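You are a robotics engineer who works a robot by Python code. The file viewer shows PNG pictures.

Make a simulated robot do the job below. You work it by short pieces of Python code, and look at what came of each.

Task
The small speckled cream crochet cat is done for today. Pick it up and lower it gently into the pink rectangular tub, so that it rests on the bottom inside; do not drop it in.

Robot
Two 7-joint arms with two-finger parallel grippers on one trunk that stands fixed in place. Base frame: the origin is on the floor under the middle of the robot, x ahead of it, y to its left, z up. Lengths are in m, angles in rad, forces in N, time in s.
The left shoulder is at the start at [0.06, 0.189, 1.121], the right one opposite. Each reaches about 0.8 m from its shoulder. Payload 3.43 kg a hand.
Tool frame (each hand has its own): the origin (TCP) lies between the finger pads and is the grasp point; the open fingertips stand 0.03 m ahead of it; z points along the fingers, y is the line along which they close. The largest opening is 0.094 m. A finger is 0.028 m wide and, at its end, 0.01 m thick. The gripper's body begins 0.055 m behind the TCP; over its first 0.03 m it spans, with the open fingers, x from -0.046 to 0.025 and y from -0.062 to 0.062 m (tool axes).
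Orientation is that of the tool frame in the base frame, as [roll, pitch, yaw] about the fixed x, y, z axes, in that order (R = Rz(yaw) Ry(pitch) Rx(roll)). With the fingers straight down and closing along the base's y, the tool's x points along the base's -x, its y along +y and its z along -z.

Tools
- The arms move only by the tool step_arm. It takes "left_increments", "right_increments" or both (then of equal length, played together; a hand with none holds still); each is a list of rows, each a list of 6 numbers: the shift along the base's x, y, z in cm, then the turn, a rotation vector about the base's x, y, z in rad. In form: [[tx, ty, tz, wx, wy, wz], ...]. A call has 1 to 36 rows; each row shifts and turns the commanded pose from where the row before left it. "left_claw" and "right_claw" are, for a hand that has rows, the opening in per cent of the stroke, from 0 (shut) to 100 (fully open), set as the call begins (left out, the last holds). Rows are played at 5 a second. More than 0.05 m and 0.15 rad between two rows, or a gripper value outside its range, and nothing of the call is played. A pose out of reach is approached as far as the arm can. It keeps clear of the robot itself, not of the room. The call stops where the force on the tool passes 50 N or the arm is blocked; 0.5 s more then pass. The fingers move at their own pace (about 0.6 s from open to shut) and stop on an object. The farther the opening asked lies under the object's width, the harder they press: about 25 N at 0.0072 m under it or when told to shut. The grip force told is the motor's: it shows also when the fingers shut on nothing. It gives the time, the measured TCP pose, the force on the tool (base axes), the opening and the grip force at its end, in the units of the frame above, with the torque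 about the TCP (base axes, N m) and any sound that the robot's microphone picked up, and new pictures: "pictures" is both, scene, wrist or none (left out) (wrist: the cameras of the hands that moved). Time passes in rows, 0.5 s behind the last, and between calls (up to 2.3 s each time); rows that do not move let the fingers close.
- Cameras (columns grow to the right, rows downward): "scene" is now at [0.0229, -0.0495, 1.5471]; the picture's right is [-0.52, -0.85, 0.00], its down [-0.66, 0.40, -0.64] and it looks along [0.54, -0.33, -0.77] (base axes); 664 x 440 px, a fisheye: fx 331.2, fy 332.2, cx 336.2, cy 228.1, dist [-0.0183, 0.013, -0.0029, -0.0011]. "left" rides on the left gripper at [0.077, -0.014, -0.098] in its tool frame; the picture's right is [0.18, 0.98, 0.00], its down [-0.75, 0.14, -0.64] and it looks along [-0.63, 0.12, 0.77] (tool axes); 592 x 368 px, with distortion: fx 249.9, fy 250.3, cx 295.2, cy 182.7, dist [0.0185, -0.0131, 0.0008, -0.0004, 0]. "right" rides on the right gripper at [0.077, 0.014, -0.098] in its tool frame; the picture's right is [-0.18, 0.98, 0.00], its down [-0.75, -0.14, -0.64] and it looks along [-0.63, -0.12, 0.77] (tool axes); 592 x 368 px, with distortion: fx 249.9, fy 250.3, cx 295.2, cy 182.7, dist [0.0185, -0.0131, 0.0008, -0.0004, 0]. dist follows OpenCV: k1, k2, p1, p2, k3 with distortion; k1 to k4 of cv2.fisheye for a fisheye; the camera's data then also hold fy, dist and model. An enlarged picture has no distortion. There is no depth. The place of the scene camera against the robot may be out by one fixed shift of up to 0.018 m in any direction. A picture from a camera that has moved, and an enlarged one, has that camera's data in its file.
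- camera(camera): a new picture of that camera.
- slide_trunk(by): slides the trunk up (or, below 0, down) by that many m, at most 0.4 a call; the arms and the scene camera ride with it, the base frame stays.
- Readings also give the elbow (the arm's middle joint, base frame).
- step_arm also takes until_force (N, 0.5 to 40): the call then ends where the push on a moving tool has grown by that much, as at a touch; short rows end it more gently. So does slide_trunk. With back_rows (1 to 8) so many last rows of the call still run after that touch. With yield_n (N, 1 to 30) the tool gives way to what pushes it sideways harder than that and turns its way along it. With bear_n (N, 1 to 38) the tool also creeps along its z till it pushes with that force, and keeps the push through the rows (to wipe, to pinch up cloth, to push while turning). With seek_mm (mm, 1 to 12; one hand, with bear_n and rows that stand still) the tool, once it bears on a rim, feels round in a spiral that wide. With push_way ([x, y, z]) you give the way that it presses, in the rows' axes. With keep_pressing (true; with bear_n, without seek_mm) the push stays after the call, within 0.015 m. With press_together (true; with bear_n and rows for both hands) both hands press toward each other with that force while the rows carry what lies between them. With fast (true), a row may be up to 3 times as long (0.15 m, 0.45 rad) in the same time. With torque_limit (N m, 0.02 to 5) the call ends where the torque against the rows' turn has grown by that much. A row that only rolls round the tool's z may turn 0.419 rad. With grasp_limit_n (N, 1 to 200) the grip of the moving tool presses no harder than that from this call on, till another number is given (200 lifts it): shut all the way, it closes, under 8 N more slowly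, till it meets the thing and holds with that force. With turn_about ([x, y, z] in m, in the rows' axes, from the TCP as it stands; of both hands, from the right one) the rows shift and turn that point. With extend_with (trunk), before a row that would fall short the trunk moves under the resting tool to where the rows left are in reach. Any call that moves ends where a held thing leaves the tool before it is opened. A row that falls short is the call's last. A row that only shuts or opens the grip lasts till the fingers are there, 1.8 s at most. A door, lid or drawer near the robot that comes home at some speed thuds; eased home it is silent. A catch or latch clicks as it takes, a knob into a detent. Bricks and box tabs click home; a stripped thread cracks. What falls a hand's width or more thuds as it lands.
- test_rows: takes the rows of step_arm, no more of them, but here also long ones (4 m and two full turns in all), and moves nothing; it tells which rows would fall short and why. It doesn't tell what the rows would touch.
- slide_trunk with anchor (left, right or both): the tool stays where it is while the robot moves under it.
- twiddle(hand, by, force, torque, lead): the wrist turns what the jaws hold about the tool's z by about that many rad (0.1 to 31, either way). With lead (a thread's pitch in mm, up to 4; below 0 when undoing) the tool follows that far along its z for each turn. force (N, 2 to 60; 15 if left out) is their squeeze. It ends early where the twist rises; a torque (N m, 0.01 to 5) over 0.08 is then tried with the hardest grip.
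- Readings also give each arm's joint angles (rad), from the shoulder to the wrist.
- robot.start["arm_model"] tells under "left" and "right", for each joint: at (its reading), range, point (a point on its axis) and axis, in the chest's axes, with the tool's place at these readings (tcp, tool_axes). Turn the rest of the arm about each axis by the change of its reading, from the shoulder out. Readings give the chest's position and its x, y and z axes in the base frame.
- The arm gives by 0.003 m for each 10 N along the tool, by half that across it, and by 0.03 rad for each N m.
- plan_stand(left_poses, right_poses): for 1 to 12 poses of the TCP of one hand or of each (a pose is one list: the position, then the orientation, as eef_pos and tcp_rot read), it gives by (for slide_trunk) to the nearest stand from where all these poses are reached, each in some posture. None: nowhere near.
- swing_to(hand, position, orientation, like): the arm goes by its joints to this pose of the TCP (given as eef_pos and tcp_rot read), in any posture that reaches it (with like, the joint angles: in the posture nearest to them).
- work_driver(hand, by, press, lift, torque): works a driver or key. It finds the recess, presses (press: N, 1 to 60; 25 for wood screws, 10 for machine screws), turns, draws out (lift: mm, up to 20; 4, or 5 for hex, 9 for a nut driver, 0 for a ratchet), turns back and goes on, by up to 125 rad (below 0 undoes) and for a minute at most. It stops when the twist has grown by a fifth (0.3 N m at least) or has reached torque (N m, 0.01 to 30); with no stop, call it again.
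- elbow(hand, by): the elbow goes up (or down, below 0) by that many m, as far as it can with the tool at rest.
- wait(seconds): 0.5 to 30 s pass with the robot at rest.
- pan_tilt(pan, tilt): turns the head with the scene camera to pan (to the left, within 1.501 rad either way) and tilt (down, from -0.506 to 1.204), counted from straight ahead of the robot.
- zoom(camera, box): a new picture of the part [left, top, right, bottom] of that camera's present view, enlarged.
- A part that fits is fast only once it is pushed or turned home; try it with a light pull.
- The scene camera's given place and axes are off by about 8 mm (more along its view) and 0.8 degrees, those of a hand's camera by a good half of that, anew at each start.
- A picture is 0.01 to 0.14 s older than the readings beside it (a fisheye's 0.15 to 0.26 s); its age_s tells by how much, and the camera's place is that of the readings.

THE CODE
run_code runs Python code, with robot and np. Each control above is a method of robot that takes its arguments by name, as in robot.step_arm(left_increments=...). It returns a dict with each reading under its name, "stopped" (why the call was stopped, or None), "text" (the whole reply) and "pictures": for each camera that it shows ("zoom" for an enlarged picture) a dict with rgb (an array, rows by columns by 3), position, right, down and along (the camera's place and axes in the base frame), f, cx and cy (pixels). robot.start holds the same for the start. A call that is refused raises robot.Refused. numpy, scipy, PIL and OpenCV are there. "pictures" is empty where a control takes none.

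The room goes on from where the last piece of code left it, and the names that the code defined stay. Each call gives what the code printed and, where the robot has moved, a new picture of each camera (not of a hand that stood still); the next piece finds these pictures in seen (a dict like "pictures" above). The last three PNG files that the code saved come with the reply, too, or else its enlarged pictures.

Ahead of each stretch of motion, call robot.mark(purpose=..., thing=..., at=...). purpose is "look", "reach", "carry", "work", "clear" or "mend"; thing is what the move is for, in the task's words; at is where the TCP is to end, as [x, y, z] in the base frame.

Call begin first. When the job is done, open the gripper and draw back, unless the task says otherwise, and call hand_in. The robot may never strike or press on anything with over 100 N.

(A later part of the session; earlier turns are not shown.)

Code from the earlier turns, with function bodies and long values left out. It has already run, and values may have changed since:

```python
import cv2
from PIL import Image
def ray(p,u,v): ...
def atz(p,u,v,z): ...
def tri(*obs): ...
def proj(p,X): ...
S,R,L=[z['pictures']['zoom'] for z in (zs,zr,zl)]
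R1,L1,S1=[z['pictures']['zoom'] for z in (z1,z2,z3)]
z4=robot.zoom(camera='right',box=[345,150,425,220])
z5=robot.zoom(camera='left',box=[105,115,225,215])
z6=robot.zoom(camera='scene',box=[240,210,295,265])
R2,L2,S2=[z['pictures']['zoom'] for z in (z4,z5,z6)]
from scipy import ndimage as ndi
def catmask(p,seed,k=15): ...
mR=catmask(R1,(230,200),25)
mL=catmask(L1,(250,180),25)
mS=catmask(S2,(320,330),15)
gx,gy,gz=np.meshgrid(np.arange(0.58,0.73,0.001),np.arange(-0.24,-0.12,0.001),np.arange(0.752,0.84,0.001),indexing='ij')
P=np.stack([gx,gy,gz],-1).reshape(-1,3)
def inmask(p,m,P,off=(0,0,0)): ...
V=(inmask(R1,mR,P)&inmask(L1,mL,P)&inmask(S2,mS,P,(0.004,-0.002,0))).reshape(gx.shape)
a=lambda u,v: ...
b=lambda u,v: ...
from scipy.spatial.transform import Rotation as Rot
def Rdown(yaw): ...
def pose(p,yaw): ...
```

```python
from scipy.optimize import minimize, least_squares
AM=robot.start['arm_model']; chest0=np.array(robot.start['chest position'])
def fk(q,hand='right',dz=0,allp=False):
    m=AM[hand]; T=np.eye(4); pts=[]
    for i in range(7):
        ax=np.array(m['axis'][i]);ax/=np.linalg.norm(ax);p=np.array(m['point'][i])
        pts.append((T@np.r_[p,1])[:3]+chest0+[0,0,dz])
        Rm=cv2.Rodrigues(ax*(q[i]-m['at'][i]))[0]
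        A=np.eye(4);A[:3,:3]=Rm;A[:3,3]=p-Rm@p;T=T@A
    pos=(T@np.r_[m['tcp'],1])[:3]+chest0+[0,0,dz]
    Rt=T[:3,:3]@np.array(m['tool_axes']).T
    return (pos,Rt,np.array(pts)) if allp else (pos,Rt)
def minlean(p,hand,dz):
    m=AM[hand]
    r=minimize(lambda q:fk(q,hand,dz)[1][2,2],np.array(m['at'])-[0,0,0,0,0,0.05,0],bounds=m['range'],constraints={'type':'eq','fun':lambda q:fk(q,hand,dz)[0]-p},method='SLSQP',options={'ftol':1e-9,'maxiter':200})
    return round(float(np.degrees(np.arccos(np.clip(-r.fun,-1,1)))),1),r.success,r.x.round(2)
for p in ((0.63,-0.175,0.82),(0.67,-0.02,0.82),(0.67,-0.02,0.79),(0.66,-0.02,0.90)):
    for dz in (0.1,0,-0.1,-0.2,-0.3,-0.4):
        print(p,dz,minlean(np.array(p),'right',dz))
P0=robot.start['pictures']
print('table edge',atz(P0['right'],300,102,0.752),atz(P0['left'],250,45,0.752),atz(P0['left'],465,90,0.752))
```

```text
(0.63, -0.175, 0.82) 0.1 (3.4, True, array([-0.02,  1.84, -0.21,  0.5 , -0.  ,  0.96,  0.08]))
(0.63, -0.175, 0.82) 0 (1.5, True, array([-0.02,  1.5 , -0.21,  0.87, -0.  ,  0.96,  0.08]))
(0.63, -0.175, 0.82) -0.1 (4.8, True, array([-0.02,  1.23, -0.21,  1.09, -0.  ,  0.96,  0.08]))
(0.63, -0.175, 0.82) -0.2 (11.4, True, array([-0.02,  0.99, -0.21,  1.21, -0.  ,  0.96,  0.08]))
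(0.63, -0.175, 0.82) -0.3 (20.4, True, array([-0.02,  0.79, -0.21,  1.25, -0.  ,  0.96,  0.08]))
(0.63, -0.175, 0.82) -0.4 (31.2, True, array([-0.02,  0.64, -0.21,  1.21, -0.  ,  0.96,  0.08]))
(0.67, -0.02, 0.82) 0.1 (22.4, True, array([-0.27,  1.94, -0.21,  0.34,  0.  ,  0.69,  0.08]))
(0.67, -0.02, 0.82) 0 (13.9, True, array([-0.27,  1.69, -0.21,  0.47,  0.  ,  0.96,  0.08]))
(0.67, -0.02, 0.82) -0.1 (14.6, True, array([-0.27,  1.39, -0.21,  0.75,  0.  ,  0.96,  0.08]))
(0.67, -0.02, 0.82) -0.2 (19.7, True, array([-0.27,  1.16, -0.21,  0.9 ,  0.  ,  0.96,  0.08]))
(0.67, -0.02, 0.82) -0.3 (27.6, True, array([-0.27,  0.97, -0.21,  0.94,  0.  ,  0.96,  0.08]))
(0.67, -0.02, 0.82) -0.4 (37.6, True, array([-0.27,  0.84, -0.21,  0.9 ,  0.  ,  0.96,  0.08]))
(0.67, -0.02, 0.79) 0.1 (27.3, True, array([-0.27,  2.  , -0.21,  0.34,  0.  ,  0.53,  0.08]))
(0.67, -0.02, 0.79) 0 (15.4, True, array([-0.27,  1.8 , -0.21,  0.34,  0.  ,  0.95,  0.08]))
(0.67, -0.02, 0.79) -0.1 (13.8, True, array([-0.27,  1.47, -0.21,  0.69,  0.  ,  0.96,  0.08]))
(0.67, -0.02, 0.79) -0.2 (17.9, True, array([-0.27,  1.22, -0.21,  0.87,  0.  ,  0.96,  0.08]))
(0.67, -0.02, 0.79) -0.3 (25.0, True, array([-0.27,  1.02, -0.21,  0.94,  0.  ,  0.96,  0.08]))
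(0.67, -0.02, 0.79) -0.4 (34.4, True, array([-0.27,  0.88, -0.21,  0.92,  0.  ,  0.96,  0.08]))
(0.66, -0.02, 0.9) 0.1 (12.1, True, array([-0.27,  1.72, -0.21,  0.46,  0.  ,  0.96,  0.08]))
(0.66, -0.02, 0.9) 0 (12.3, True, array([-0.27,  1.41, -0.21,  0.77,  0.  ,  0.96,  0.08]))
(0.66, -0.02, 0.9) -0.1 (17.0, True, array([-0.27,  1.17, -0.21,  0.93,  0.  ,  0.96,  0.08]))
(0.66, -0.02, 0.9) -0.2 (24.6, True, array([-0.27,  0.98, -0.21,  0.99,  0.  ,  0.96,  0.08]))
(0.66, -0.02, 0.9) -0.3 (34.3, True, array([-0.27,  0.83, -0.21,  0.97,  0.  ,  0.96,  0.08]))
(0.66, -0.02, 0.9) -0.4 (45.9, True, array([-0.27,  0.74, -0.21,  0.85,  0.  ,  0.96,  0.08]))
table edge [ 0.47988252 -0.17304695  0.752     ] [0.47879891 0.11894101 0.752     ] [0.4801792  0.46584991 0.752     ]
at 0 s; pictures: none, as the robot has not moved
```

```python
def ori(yaw,lx=0,ly=0):
    # fingers lean by lx toward +x and ly toward +y (rad)
    return Rot.from_rotvec([ly,-lx,0])*Rdown(yaw)
cur={'p':np.array(robot.start['right_eef_pos']),'R':Rot.from_euler('xyz',robot.start['right_tcp_rot'])}
def rows_from(poses,p0=None,R0=None):
    p0=cur['p'] if p0 is None else p0; R0=cur['R'] if R0 is None else R0
    rows=[]
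    for p,Rr in poses:
        rows.append([float(x) for x in np.r_[(np.array(p)-p0)*100,(Rr*R0.inv()).as_rotvec()]]);p0=np.array(p);R0=Rr
    return rows
def line(p,Rr,n):
    rv=(Rr*cur['R'].inv()).as_rotvec()
    ss=[(1-np.cos(np.pi*(i+1)/n))/2 for i in range(n)]
    return [(cur['p']+(np.array(p)-cur['p'])*s,Rot.from_rotvec(rv*s)*cur['R']) for s in ss]
def go(poses,**kw):
    r=robot.step_arm(right_increments=rows_from(poses),**kw)
    if r['stopped']: cur['p']=np.array(r['right_eef_pos']);cur['R']=Rot.from_euler('xyz',r['right_tcp_rot'])
    else: cur['p']=np.array(poses[-1][0]);cur['R']=poses[-1][1]
    print(r['text']); return r
tgt=[0.60,-0.175,0.895]
ps=line(tgt,ori(-0.3,0.10),13)
t=robot.test_rows(right_increments=rows_from(ps));print(t['text'])
if 'short' not in t['text'] or 'no row' in t['text'].lower():
    robot.mark(purpose='reach',thing='small speckled cream crochet cat',at=tgt)
    r=go(ps)
    z7=robot.zoom(camera='right',box=[220,100,400,220])
```

```text
every row is in reach
clock: 3.7
left_eef_pos: [0.464, 0.1829, 1.0609]
left_tcp_rot: [-3.141, -0.002, -3.14]
left_ft_force: [0.6, 0.3, -0.1]
left_torque: [0.0, -0.02, 0.03]
left_gripper_width: 0.0939
left_grasp_force: 0.1
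left_joint angles: [-0.016, 0.351, 0.138, 1.691, 0.0, 0.96, 0.016]
left_elbow: [0.2194, 0.1873, 1.3966]
right_eef_pos: [0.5977, -0.1734, 0.8951]
right_tcp_rot: [3.11, 0.096, 2.84]
right_ft_force: [0.2, 0.4, -0.5]
right_torque: [-0.01, 0.02, 0.0]
right_gripper_width: 0.0941
right_grasp_force: 0.0
right_joint angles: [-0.028, 0.953, 0.171, 1.157, -0.003, 0.757, 0.332]
right_elbow: [0.3489, -0.1803, 1.2496]
right joints allow a turn about the tool's z of: [2.618, -3.316]
trunk travel left (down, up): [-0.693, 0.297]
chest position: [0.0024, 0.0002, 1.121]
chest axes: [[1.0, 0.0, -0.0022], [0.0, 1.0, 0.0], [0.0022, 0.0, 1.0]]
head pan, tilt: [-0.55, 0.88]
at 4 s; pictures: scene, right, 022_zoom.png
```

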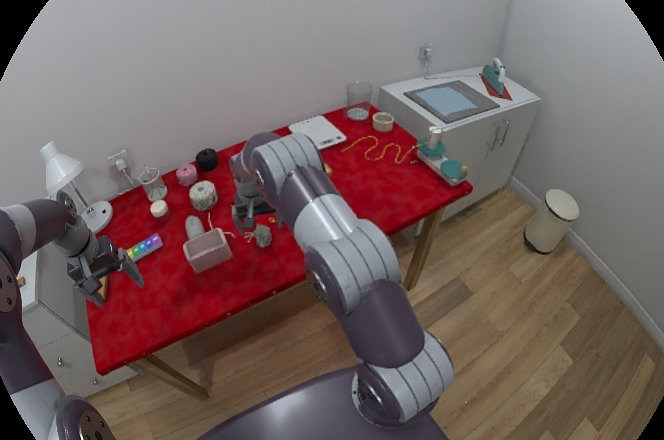

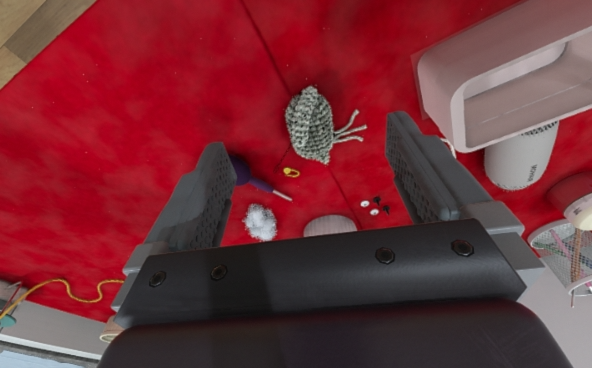

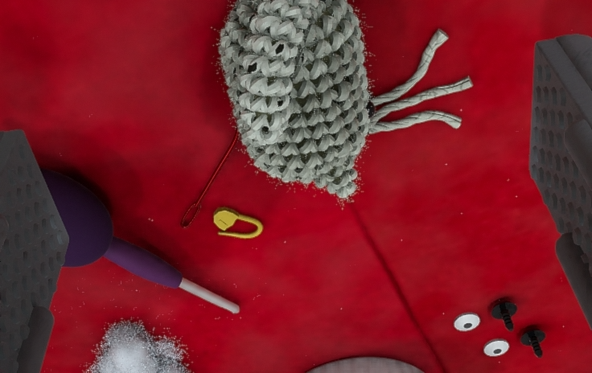

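```python
Z=lambda cam,box: robot.zoom(camera=cam,box=box)['pictures']['zoom']
R3w=seen['right']; R3b=z7['pictures']['zoom']
R3=Z('right',[245,78,395,172]); R4=Z('right',[400,0,592,160]); S3=Z('scene',[235,208,290,263]); L3=Z('left',[25,98,115,154])
Image.fromarray(R3['rgb'][:,120:500]).resize((1140,1119),Image.LANCZOS).save('a.png')
Image.fromarray(R4['rgb']).resize((1184,746),Image.LANCZOS).save('b.png')
Image.fromarray(S3['rgb'][170:500,120:520]).resize((1200,990),Image.LANCZOS).save('c.png')
print(R3['rgb'].shape,R3['position'],R3['f'])
```

```text
(373, 592, 3) [ 0.518  -0.1375  0.9868] 987.9
at 4 s; pictures: a.png, b.png, c.png
```

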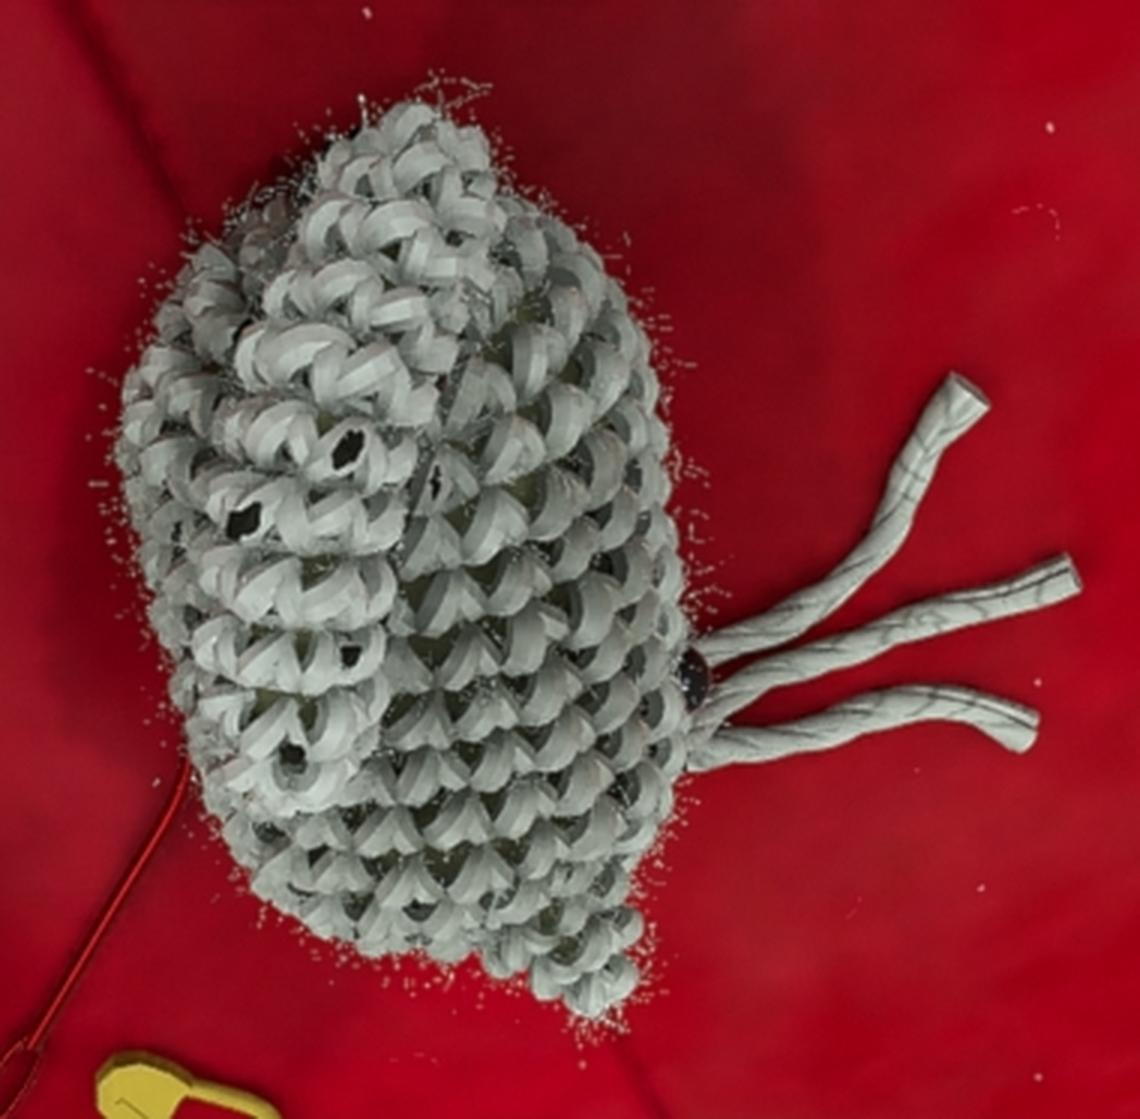

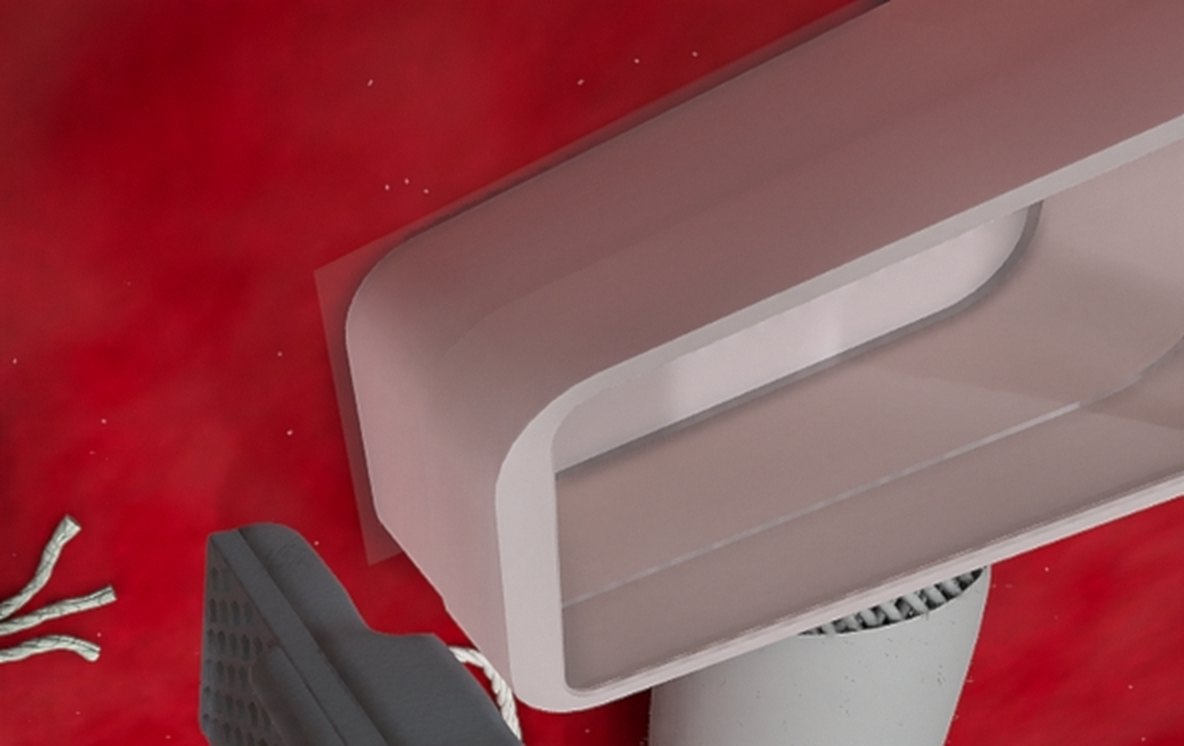

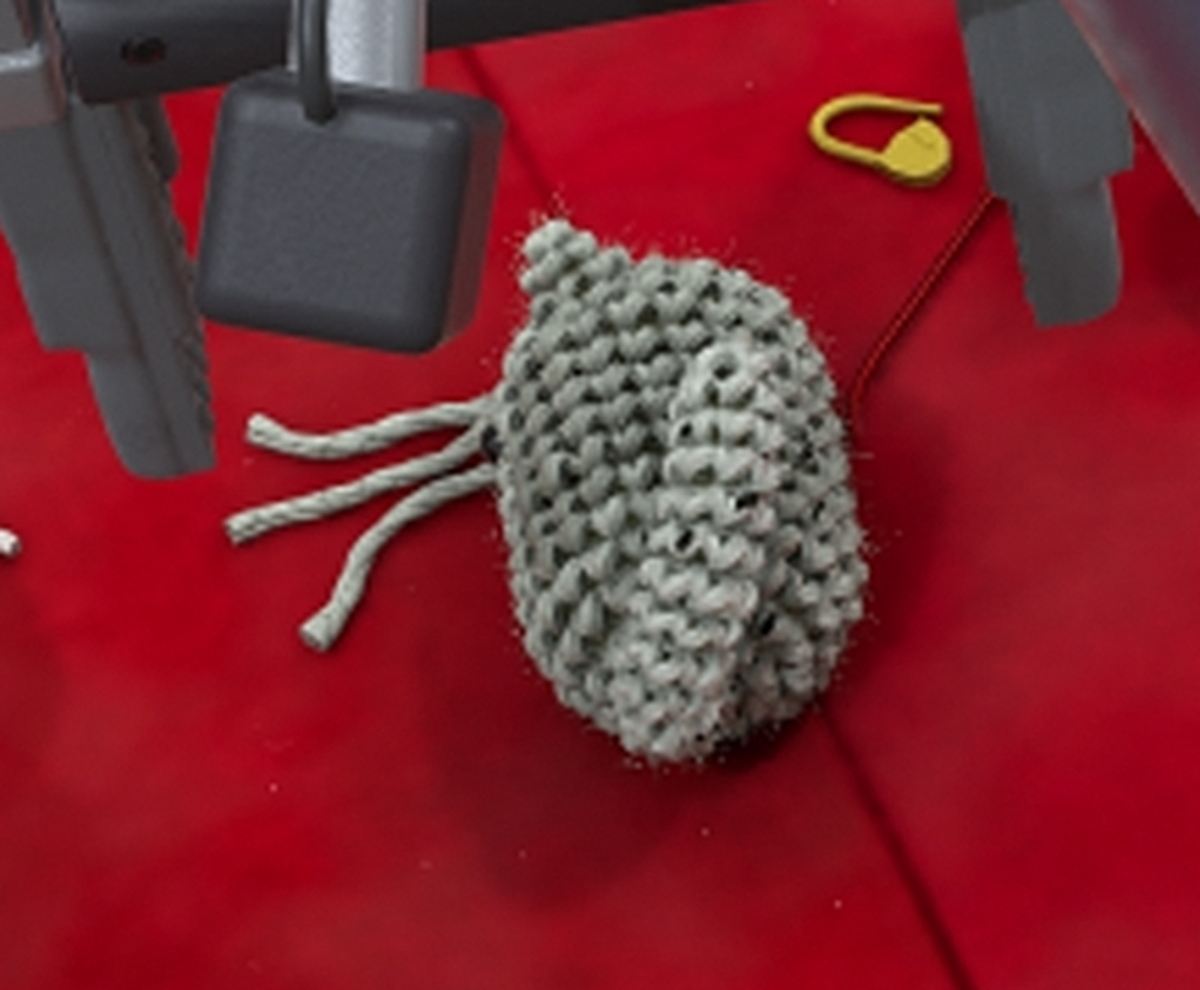

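```python
A3=lambda u,v:(120+(u+.5)/3-.5,(v+.5)/3-.5)
C3=lambda u,v:(120+(u+.5)/3-.5,170+(v+.5)/3-.5)
B4=lambda u,v:((u+.5)/2-.5,(v+.5)/2-.5)
obs=[
 [('r',R3,A3(349,449)),('s',S3,C3(684,541)),('r',R1,(243.5,173.4)),('l',L1,(156.8,128.3))],
 [('r',R3,A3(243,518)),('s',S3,C3(746,502)),('r',R1,(206.5,184.8)),('l',L1,(118.5,127.3))],
 [('r',R3,A3(352,656)),('s',S3,C3(686,431)),('r',R1,(224.3,229.1)),('l',L1,(140.6,174.6))],
 [('r',R3,A3(291,757)),('s',S3,C3(721,372)),('r',R1,(198.3,253.4)),('l',L1,(113.1,188.8))],
 [('r',R3,A3(593,1003)),('s',S3,C3(548,228)),('r',R1,(249,345)),('l',L1,(268,313))],
 [('r',R3,A3(968,390)),('s',S3,C3(315,641)),('r',R1,(413,181)),('l',L1,(478,226))],
 [('r',R3,A3(1073,573)),('s',S3,C3(230,531)),('r',R1,(430,242)),('l',L1,(510,288))],
 [('r',R3,A3(1032,731)),('s',S3,C3(251,428)),('r',R1,(402,287)),('l',L1,(494,320))],
 [('r',R4,B4(314,271)),('s',S1,(574,397)),('r',R2,(163,78)),('l',L2,(187.5,37))],
 [('r',R4,B4(367,565)),('r',R2,(167.3,216))],
 [('r',R3b,(496,347)),('s',S,(373,222)),('r',R,(230,298))],
 [('r',R3b,(467,322)),('s',S2,(135,95)),('r',R,(218,279)),('l',L,(295,282))],
 [('r',R3b,(237,310)),('r',R,(101,241)),('l',L,(151,207))],
]
def adj(p,d):
    q=dict(p);M=np.stack([p['right'],p['down'],p['along']],1)
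    q['position']=p['position']+M@d[:3]; M2=M@Rot.from_rotvec(d[3:]).as_matrix()
    q['right'],q['down'],q['along']=M2.T; return q
X0=np.array([tri(*[(p,*uv) for c,p,uv in o])[0] for o in obs])
ix={'r':0,'l':6,'s':12}
sig=np.r_[[.003]*3,[.006]*3,[.003]*3,[.006]*3,[.007]*3,[.01]*3]
def res(x):
    out=list(x[:18]/sig);X=x[18:].reshape(-1,3)
    for o,Xi in zip(obs,X):
        for c,p,uv in o:
            q=adj(p,x[ix[c]:ix[c]+6]); dist=np.linalg.norm(Xi-q['position'])
            out+=list((proj(q,Xi)[0]-uv)/p['f']*dist/0.0004)
    out.append((X[8,2]-X[9,2])/0.0002)
    return np.array(out)
sol=least_squares(res,np.r_[np.zeros(18),X0.ravel()],loss='soft_l1',x_scale=0.003)
print(sol.x[:18].reshape(3,6).round(4));print(sol.x[18:].reshape(-1,3).round(4));print(np.abs(sol.fun[18:]).max(),sol.fun[18:].std())
D={c:sol.x[i:i+6] for c,i in ix.items()}
aR3,aR1,aS3,aL1,aR4,aS1=adj(R3,D['r']),adj(R1,D['r']),adj(S3,D['s']),adj(L1,D['l']),adj(R4,D['r']),adj(S1,D['s'])
# plane sweep
g=lambda p,s:cv2.GaussianBlur(p['rgb'][...,1].astype(np.float32),(0,0),s)
ref=g(aR3,0.9);H,W=ref.shape
uu,vv=np.meshgrid(np.arange(W),np.arange(H))
dirs=aR3['along']+((uu-aR3['cx'])/aR3['f'])[...,None]*aR3['right']+((vv-aR3['cy'])/aR3['f'])[...,None]*aR3['down']
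zz=np.arange(0.75,0.82,0.0005)
def ncc(a,b,s):
    f=lambda x:cv2.GaussianBlur(x,(0,0),s)
    ma,mb=f(a),f(b);return (f(a*b)-ma*mb)/np.sqrt(np.maximum(f(a*a)-ma*ma,4)*np.maximum(f(b*b)-mb*mb,4))
ims=[(aR1,g(aR1,1.1),1),(aS3,g(aS3,0.5),1),(aL1,g(aL1,1.0),1.0)]
sc=[]
for z in zz:
    X=aR3['position']+dirs*((z-aR3['position'][2])/dirs[...,2])[...,None]
    s=0
    for p,im,w in ims:
        uv=proj(p,X.reshape(-1,3)).reshape(H,W,2).astype(np.float32)
        s=s+w*ncc(ref,cv2.remap(im,uv[...,0],uv[...,1],cv2.INTER_LINEAR),4)
    sc.append(cv2.GaussianBlur(s,(0,0),2))
sc=np.array(sc);zb=zz[sc.argmax(0)];best=sc.max(0)
m3=catmask(R3,(250,200),25)
XX=aR3['position']+dirs*((zb-aR3['position'][2])/dirs[...,2])[...,None]
ok=m3&(best>1.3);PC=XX[ok];col=R3['rgb'][ok]
cm=cv2.applyColorMap(((zb-0.75)/0.07*255).astype(np.uint8),cv2.COLORMAP_JET)[...,::-1]*ok[...,None]
Image.fromarray(np.hstack([cm[:,130:380],R3['rgb'][:,130:380]]).astype(np.uint8)).resize((1000,746)).save('a.png')
def plot(Pa,Pb,ca,cb,colr,sz=560,k=5600):
    im=np.full((sz,sz,3),255,np.uint8)
    for i in range(-5,6):
        t=int(sz/2+i*0.01*k);cv2.line(im,(t,0),(t,sz),(200,200,200));cv2.line(im,(0,t),(sz,t),(200,200,200))
        cv2.putText(im,'%.2f'%(ca+i*.01),(t,12),0,0.4,(0,0,0));cv2.putText(im,'%.2f'%(cb-i*.01),(0,t),0,0.4,(0,0,0))
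    u=np.clip((sz/2+(Pa-ca)*k).astype(int),0,sz-1);v=np.clip((sz/2-(Pb-cb)*k).astype(int),0,sz-1);im[v,u]=colr;return im
c2=cm[ok]
Image.fromarray(np.hstack([plot(PC[:,0],PC[:,1],0.65,-0.18,c2),plot(PC[:,0],PC[:,2],0.65,0.78,c2),plot(PC[:,1],PC[:,2],-0.18,0.78,c2)])).save('b.png')
```

```text
[[-0.0002 -0.0002 -0.0028 -0.0001 -0.007   0.0015]
 [-0.0003 -0.0006  0.0004  0.0036 -0.0061  0.0029]
 [ 0.0031  0.0026  0.0024 -0.0003 -0.0012 -0.0025]]
[[ 0.6195 -0.1736  0.8016]
 [ 0.6203 -0.1826  0.8025]
 [ 0.6326 -0.1802  0.8053]
 [ 0.6372 -0.1875  0.8074]
 [ 0.6897 -0.1817  0.786 ]
 [ 0.6675 -0.1327  0.7547]
 [ 0.6909 -0.13    0.7539]
 [ 0.7058 -0.1389  0.7541]
 [ 0.6392 -0.0732  0.7531]
 [ 0.7148 -0.0736  0.7531]
 [ 0.8491 -0.1634  0.7521]
 [ 0.8218 -0.1703  0.7524]
 [ 0.7556 -0.2592  0.7537]]
2.6124645544655842 0.5233007953633576
at 4 s; pictures: a.png, b.png
```

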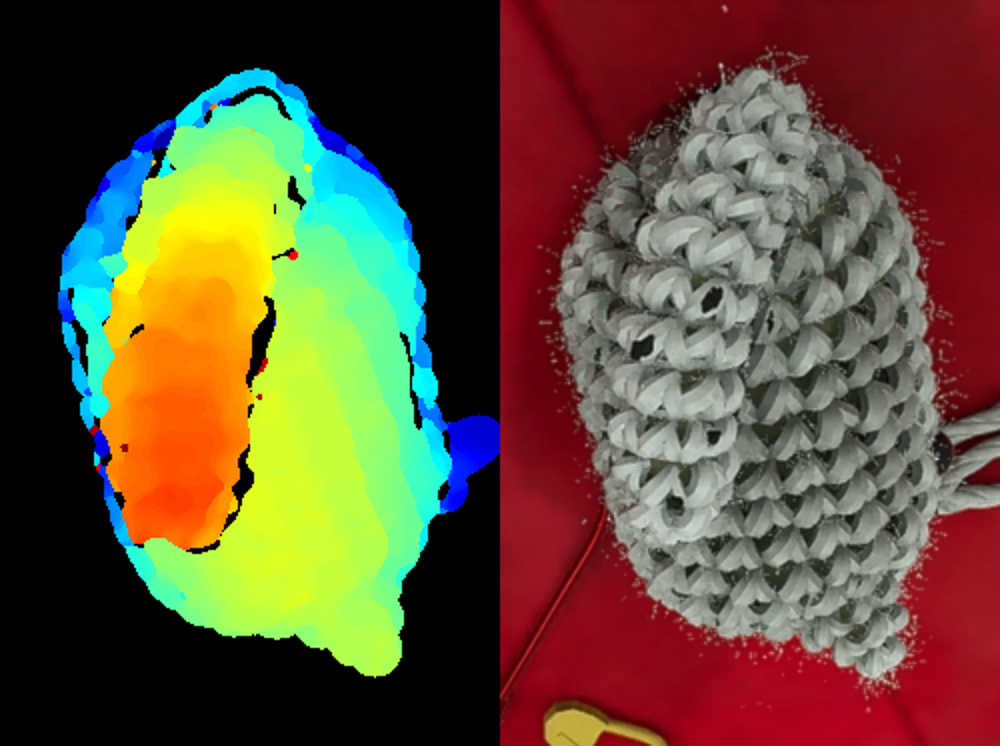

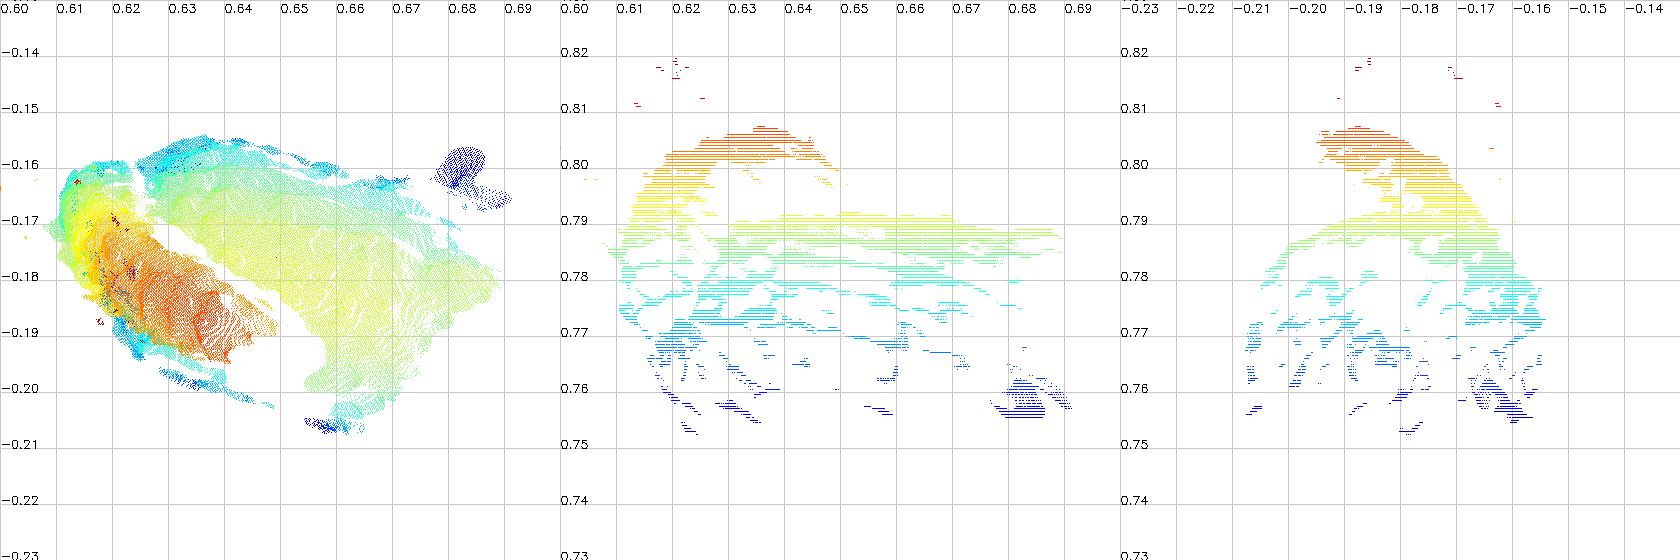

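```python
def rrect(x0,x1,y0,y1,r,z):
    pts=[]
    for cx,cy,a0 in ((x1-r,y1-r,0),(x0+r,y1-r,90),(x0+r,y0+r,180),(x1-r,y0+r,270)):
        for a_ in np.radians(np.linspace(a0,a0+90,6)): pts.append([cx+r*np.cos(a_),cy+r*np.sin(a_),z])
    return np.array(pts)
def draw(p,polys,s=2):
    im=np.array(Image.fromarray(p['rgb']).resize((p['rgb'].shape[1]*s,p['rgb'].shape[0]*s),Image.LANCZOS))
    for X,c in polys: cv2.polylines(im,[((proj(p,X)+.5)*s-.5).round().astype(np.int32)],True,c,1,cv2.LINE_AA)
    return im
cS=lambda u,v:(110+(u+.5)/2.5-.5,150+(v+.5)/2.5-.5)
print('far-right inner corner',tri((aR4,*B4(573,688)),(aS1,*cS(820,88))))
print('near-right inner corner',tri((aR4,*B4(566,415)),(aS1,*cS(952,366))))
print('floor far-left corner',tri((aR4,*B4(1003,267)),(aS1,*cS(256,632))))
for z in (0.82,0.822):
  print(z,'R: near in',atz(aR4,*B4(850,260),z).round(4),'near out',atz(aR4,*B4(850,255),z).round(4),'far in',atz(aR4,*B4(860,590),z).round(4),atz(aR4,*B4(620,680),z).round(4),atz(aR4,*B4(1170,477),z).round(4),'right in',atz(aR4,*B4(560,560),z).round(4))
for z in (0.755,0.758,0.761): print('floor far edge',atz(aR4,*B4(780,380),z).round(4),atz(aS1,*cS(600,474),z).round(4))
rim=rrect(0.6445,0.7075,-0.063,0.043,0.007,0.821); flo=rrect(0.649,0.705,-0.061,0.041,0.012,0.757)
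Image.fromarray(draw(aR4,[(rim,(0,255,0)),(flo,(0,0,255))])).save('a.png')
Image.fromarray(draw(aS1,[(rim,(0,255,0)),(flo,(0,0,255))])[300:1140,220:1180]).save('b.png')
# finger check
Rf=Z('right',[180,85,450,255])
pm=np.array(r['right_eef_pos']);Rm=Rot.from_euler('xyz',r['right_tcp_rot'])
def fing(pm,Rm,w): return [pm+Rm.apply([[-.014,s*w/2,-0.03],[-.014,s*w/2,.03],[.014,s*w/2,.03],[.014,s*w/2,-0.03]]) for s in (1,-1)]
Image.fromarray(draw(adj(Rf,D['r']),[(f,(0,255,0)) for f in fing(pm,Rm,0.094)])).save('c.png')
hd=np.radians(-33)
Rg=Rot.from_euler('z',hd)*ori(0,np.radians(11))
tipg=np.array([0.631,-0.180,0.7925]); pg=tipg-Rg.apply([0,0,0.03]); print(pg)
for roll in (8,10,12,14):
    Rp=Rot.from_rotvec([0,-np.radians(roll),0])*Rot.from_euler('z',np.radians(102))*Rg
    pp=np.array([0.678,-0.028,0.795])-Rp.apply([0,0,0.03])
    print(roll,Rp.apply([0,0,1]).round(3),robot.test_rows(right_increments=rows_from([(pg,Rg),(pg+[0,0,0.09],Rg),(pp+[0,0,0.09],Rp),(pp+[0,0,0.04],Rp),(pp-[0,0,0.004],Rp)]))['text'])
```

```text
far-right inner corner (array([ 0.7056, -0.0609,  0.8207]), [0.0001, 0.0001])
near-right inner corner (array([ 0.6442, -0.0607,  0.8216]), [0.0003, 0.0003])
floor far-left corner (array([0.7012, 0.0453, 0.7614]), [0.0005, 0.0005])
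0.82 R: near in [ 0.6407 -0.0222  0.82  ] near out [ 0.6399 -0.0223  0.82  ] far in [ 0.7085 -0.0135  0.82  ] [ 0.7089 -0.0525  0.82  ] [0.7087 0.031  0.82  ] right in [ 0.6741 -0.0617  0.82  ]
0.822 R: near in [ 0.6392 -0.0236  0.822 ] near out [ 0.6384 -0.0237  0.822 ] far in [ 0.7062 -0.0149  0.822 ] [ 0.7066 -0.0535  0.822 ] [0.7065 0.029  0.822 ] right in [ 0.6722 -0.0626  0.822 ]
floor far edge [0.7102 0.0114 0.755 ] [ 0.7094 -0.0077  0.755 ]
floor far edge [0.7077 0.0095 0.758 ] [ 0.7068 -0.0079  0.758 ]
floor far edge [0.7052 0.0076 0.761 ] [ 0.7042 -0.008   0.761 ]
[ 0.62619922 -0.17688234  0.82194882]
8 [ 0.204  0.178 -0.963] every row is in reach
10 [ 0.238  0.178 -0.955] every row is in reach
12 [ 0.271  0.178 -0.946] every row is in reach
14 [ 0.304  0.178 -0.936] every row is in reach
at 4 s; pictures: scene, a.png, b.png, c.png
```

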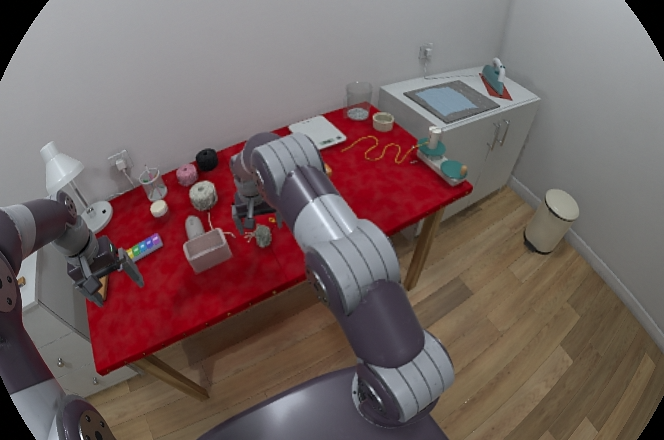

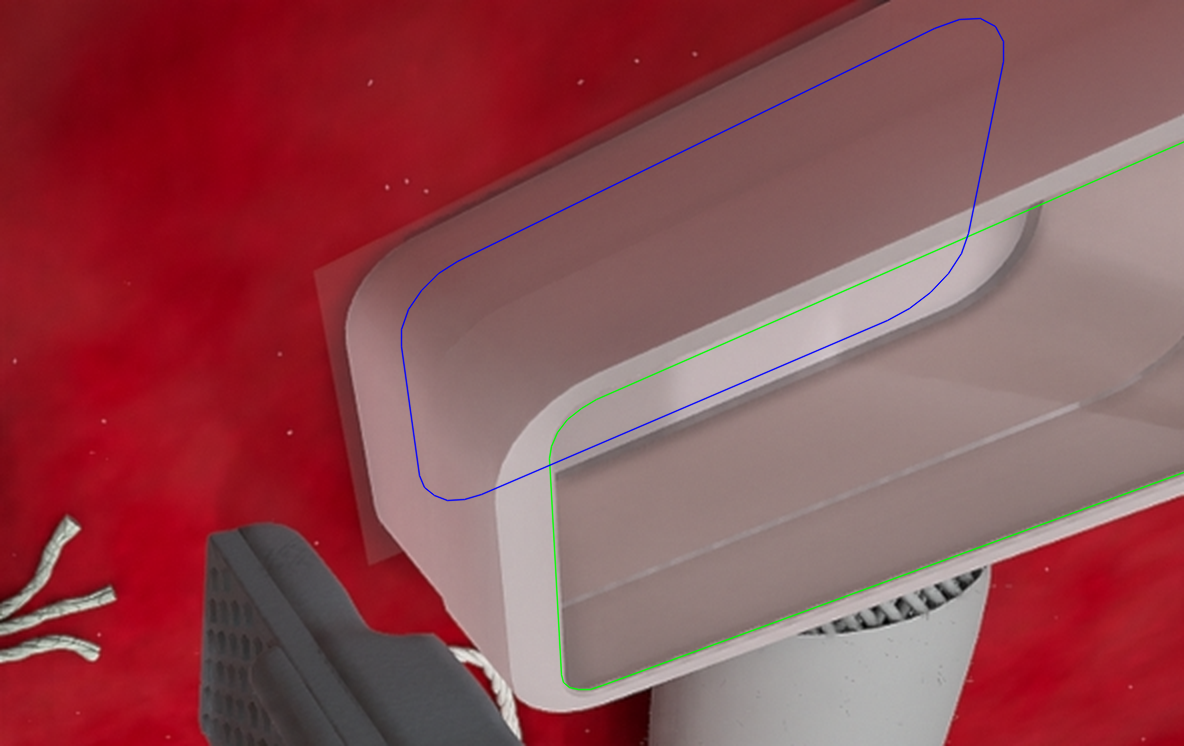

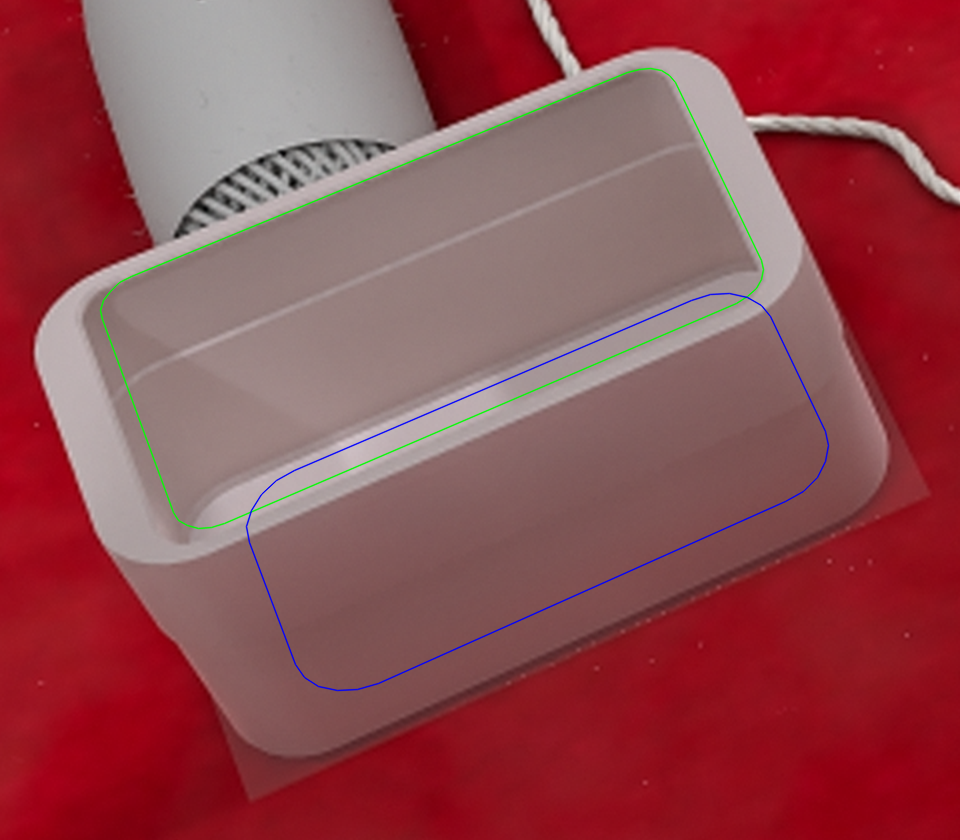

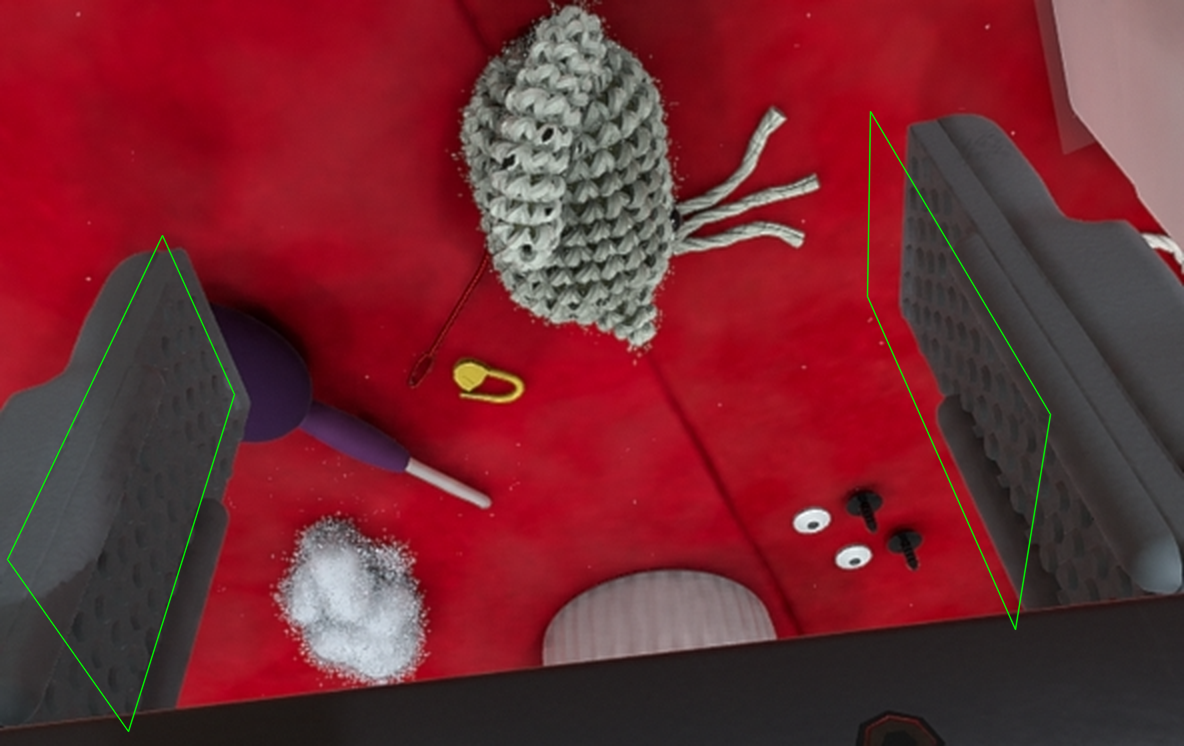

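```python
fx=[('r',Rf,B4(908,126),(.014,.047,.03)),('r',Rf,B4(901,312),(-.014,.047,.03)),('r',Rf,B4(181,249),(.014,-.047,.03)),('r',Rf,B4(249,407),(-.014,-.047,.03)),
    ('s',S3,C3(215,468),(.014,.047,.03)),('s',S3,C3(1039,326),(.014,-.047,.03))]
def res2(x):
    out=list(res(x))
    for c,p,uv,t in fx:
        Xi=pm+Rm.apply(t);q=adj(p,x[ix[c]:ix[c]+6]); dist=np.linalg.norm(Xi-q['position'])
        out+=list((proj(q,Xi)[0]-uv)/p['f']*dist/0.0006)
    return np.array(out)
sol2=least_squares(res2,sol.x,loss='soft_l1',x_scale=0.003)
print(sol2.x[:18].reshape(3,6).round(4));print((sol2.x-sol.x)[18:].reshape(-1,3).round(4));print(sol2.fun[-12:].round(1),sol2.fun[18:].std())
D2={c:sol2.x[i:i+6] for c,i in ix.items()}
dcat=(sol2.x-sol.x)[18:].reshape(-1,3)[:4].mean(0);print(dcat)
# tail section in the grasp frame
Q=Rg.inv().apply(PC-tipg)
for xa in np.arange(-0.018,0.016,0.004):
    s=(Q[:,0]>xa)&(Q[:,0]<xa+.004)
    t_=s&(Q[:,2]<-0.003)
    if t_.sum()>5: print(round(xa,3),'y',np.percentile(Q[t_,1],[1,99]).round(4),'top',np.percentile(Q[t_,2],1).round(4),'body top +y side',np.percentile(Q[s&(Q[:,1]>0.0105),2],2).round(4) if (s&(Q[:,1]>0.0105)).any() else None)
Image.fromarray(np.hstack([plot(Q[:,0],Q[:,1],0,0,c2),plot(Q[:,1],-Q[:,2],0,0,c2),plot(Q[:,0],-Q[:,2],0,0,c2)])).save('b.png')
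```

```text
[[-0.0038 -0.0024  0.0005  0.0016 -0.0061 -0.0001]
 [-0.0015 -0.0022  0.001   0.0078 -0.0063  0.004 ]
 [ 0.007   0.003   0.007  -0.002  -0.0021 -0.0038]]
[[-0.0014 -0.003  -0.0039]
 [-0.0015 -0.003  -0.0038]
 [-0.0015 -0.003  -0.0038]
 [-0.0015 -0.003  -0.0038]
 [-0.0015 -0.0029 -0.004 ]
 [-0.0013 -0.003  -0.0044]
 [-0.0013 -0.003  -0.0044]
 [-0.0013 -0.0029 -0.0044]
 [-0.0012 -0.003  -0.0046]
 [-0.0012 -0.0029 -0.0046]
 [-0.0016 -0.0027 -0.0044]
 [-0.0016 -0.0027 -0.0043]
 [-0.002  -0.0025 -0.0036]]
[-0.  -0.5 -0.4 -0.  -0.1 -0.1  0.6  0.7  1.2 -0.3 -0.5  0.6] 0.5248516760842409
[-0.00147568 -0.00301051 -0.00381903]
-0.018 y [-0.0081  0.0041] top -0.011 body top +y side 0.0043
-0.014 y [-0.01    0.0044] top -0.0132 body top +y side 0.0036
-0.01 y [-0.0102  0.0047] top -0.0129 body top +y side 0.0031
-0.006 y [-0.0113  0.005 ] top -0.0129 body top +y side 0.0029
-0.002 y [-0.0114  0.0047] top -0.0263 body top +y side 0.0019
0.002 y [-0.0116  0.004 ] top -0.0121 body top +y side 0.0029
0.006 y [-0.011   0.0057] top -0.0258 body top +y side 0.0027
0.01 y [-0.0103  0.006 ] top -0.0113 body top +y side 0.0055
0.014 y [-0.0061  0.0053] top -0.008 body top +y side 0.009
at 4 s; pictures: b.png
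```

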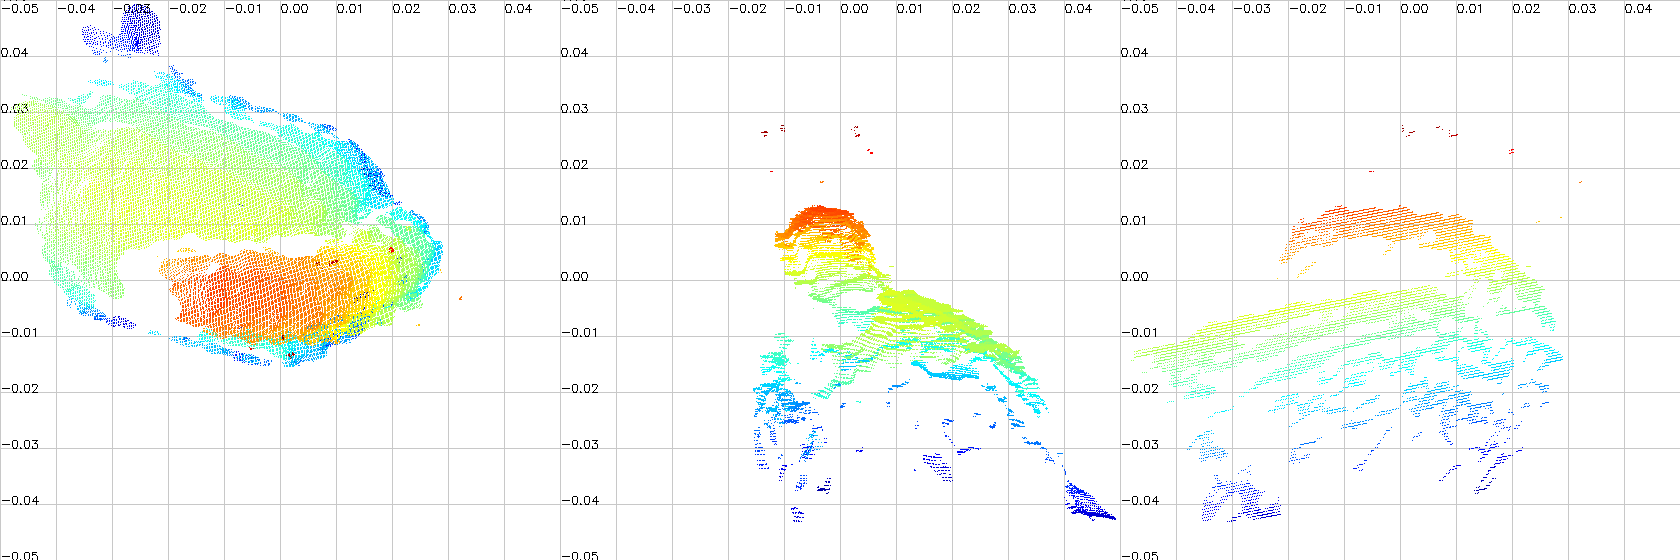

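```python
tip=tipg+Rg.apply([-0.003,-0.003,0])+dcat
pg=tip-Rg.apply([0,0,0.03]); pre=pg-Rg.apply([0,0,0.02]); print(tip,pg,pre)
robot.mark(purpose='reach',thing='small speckled cream crochet cat',at=[float(x) for x in pg])
r=go(line(pre,Rg,7),right_claw=36)
R5=Z('right',[220,90,400,215]); L5=Z('left',[5,85,125,160])
pm5=np.array(r['right_eef_pos']);Rm5=Rot.from_euler('xyz',r['right_tcp_rot'])
def show(p,c,name,polys,pts):
    q=adj(p,D2[c]);im=draw(q,polys)
    for u,v in proj(q,pts): cv2.circle(im,(int(round(2*u+.5)),int(round(2*v+.5))),4,(255,255,0),1)
    Image.fromarray(im).save(name)
XP=sol2.x[18:].reshape(-1,3)
pol=[(f,(0,255,0)) for f in fing(pm5,Rm5,r['right_gripper_width'])]+[(f[1:3],(0,0,255)) for f in fing(pg,Rg,0.018)]
show(R5,'r','a.png',pol,XP[:5]);show(L5,'l','b.png',pol,XP[:5])
print('err in tool',Rg.inv().apply(pm5-pre),(Rm5*Rg.inv()).as_rotvec())
```

```text
[ 0.63036019 -0.18713042  0.78925339] [ 0.62555941 -0.18401276  0.81870221] [ 0.62235889 -0.18193432  0.83833475]
clock: 5.6
left_eef_pos: [0.4639, 0.1829, 1.0609]
left_tcp_rot: [-3.141, -0.002, -3.14]
left_ft_force: [0.5, 0.6, -0.3]
left_torque: [0.02, 0.02, 0.01]
left_gripper_width: 0.0939
left_grasp_force: 0.1
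left_joint angles: [-0.016, 0.351, 0.14, 1.691, 0.0, 0.96, 0.016]
left_elbow: [0.2194, 0.1873, 1.3966]
right_eef_pos: [0.6203, -0.1815, 0.8391]
right_tcp_rot: [3.141, 0.194, 2.568]
right_ft_force: [-0.7, 0.2, 0.1]
right_torque: [0.02, 0.02, 0.0]
right_gripper_width: 0.0342
right_grasp_force: 0.0
right_joint angles: [-0.054, 1.11, 0.182, 1.033, -0.185, 0.665, 0.764]
right_elbow: [0.3641, -0.1733, 1.2026]
right joints allow a turn about the tool's z of: [2.269, -3.665]
trunk travel left (down, up): [-0.693, 0.297]
chest position: [0.0025, 0.0002, 1.121]
chest axes: [[1.0, 0.0, -0.0023], [0.0, 1.0, 0.0], [0.0023, 0.0, 1.0]]
head pan, tilt: [-0.55, 0.88]
err in tool [ 0.00178119 -0.0007571  -0.0011258 ] [-0.0006066  -0.00200641  0.00247967]
at 6 s; pictures: scene, right, a.png, b.png
```

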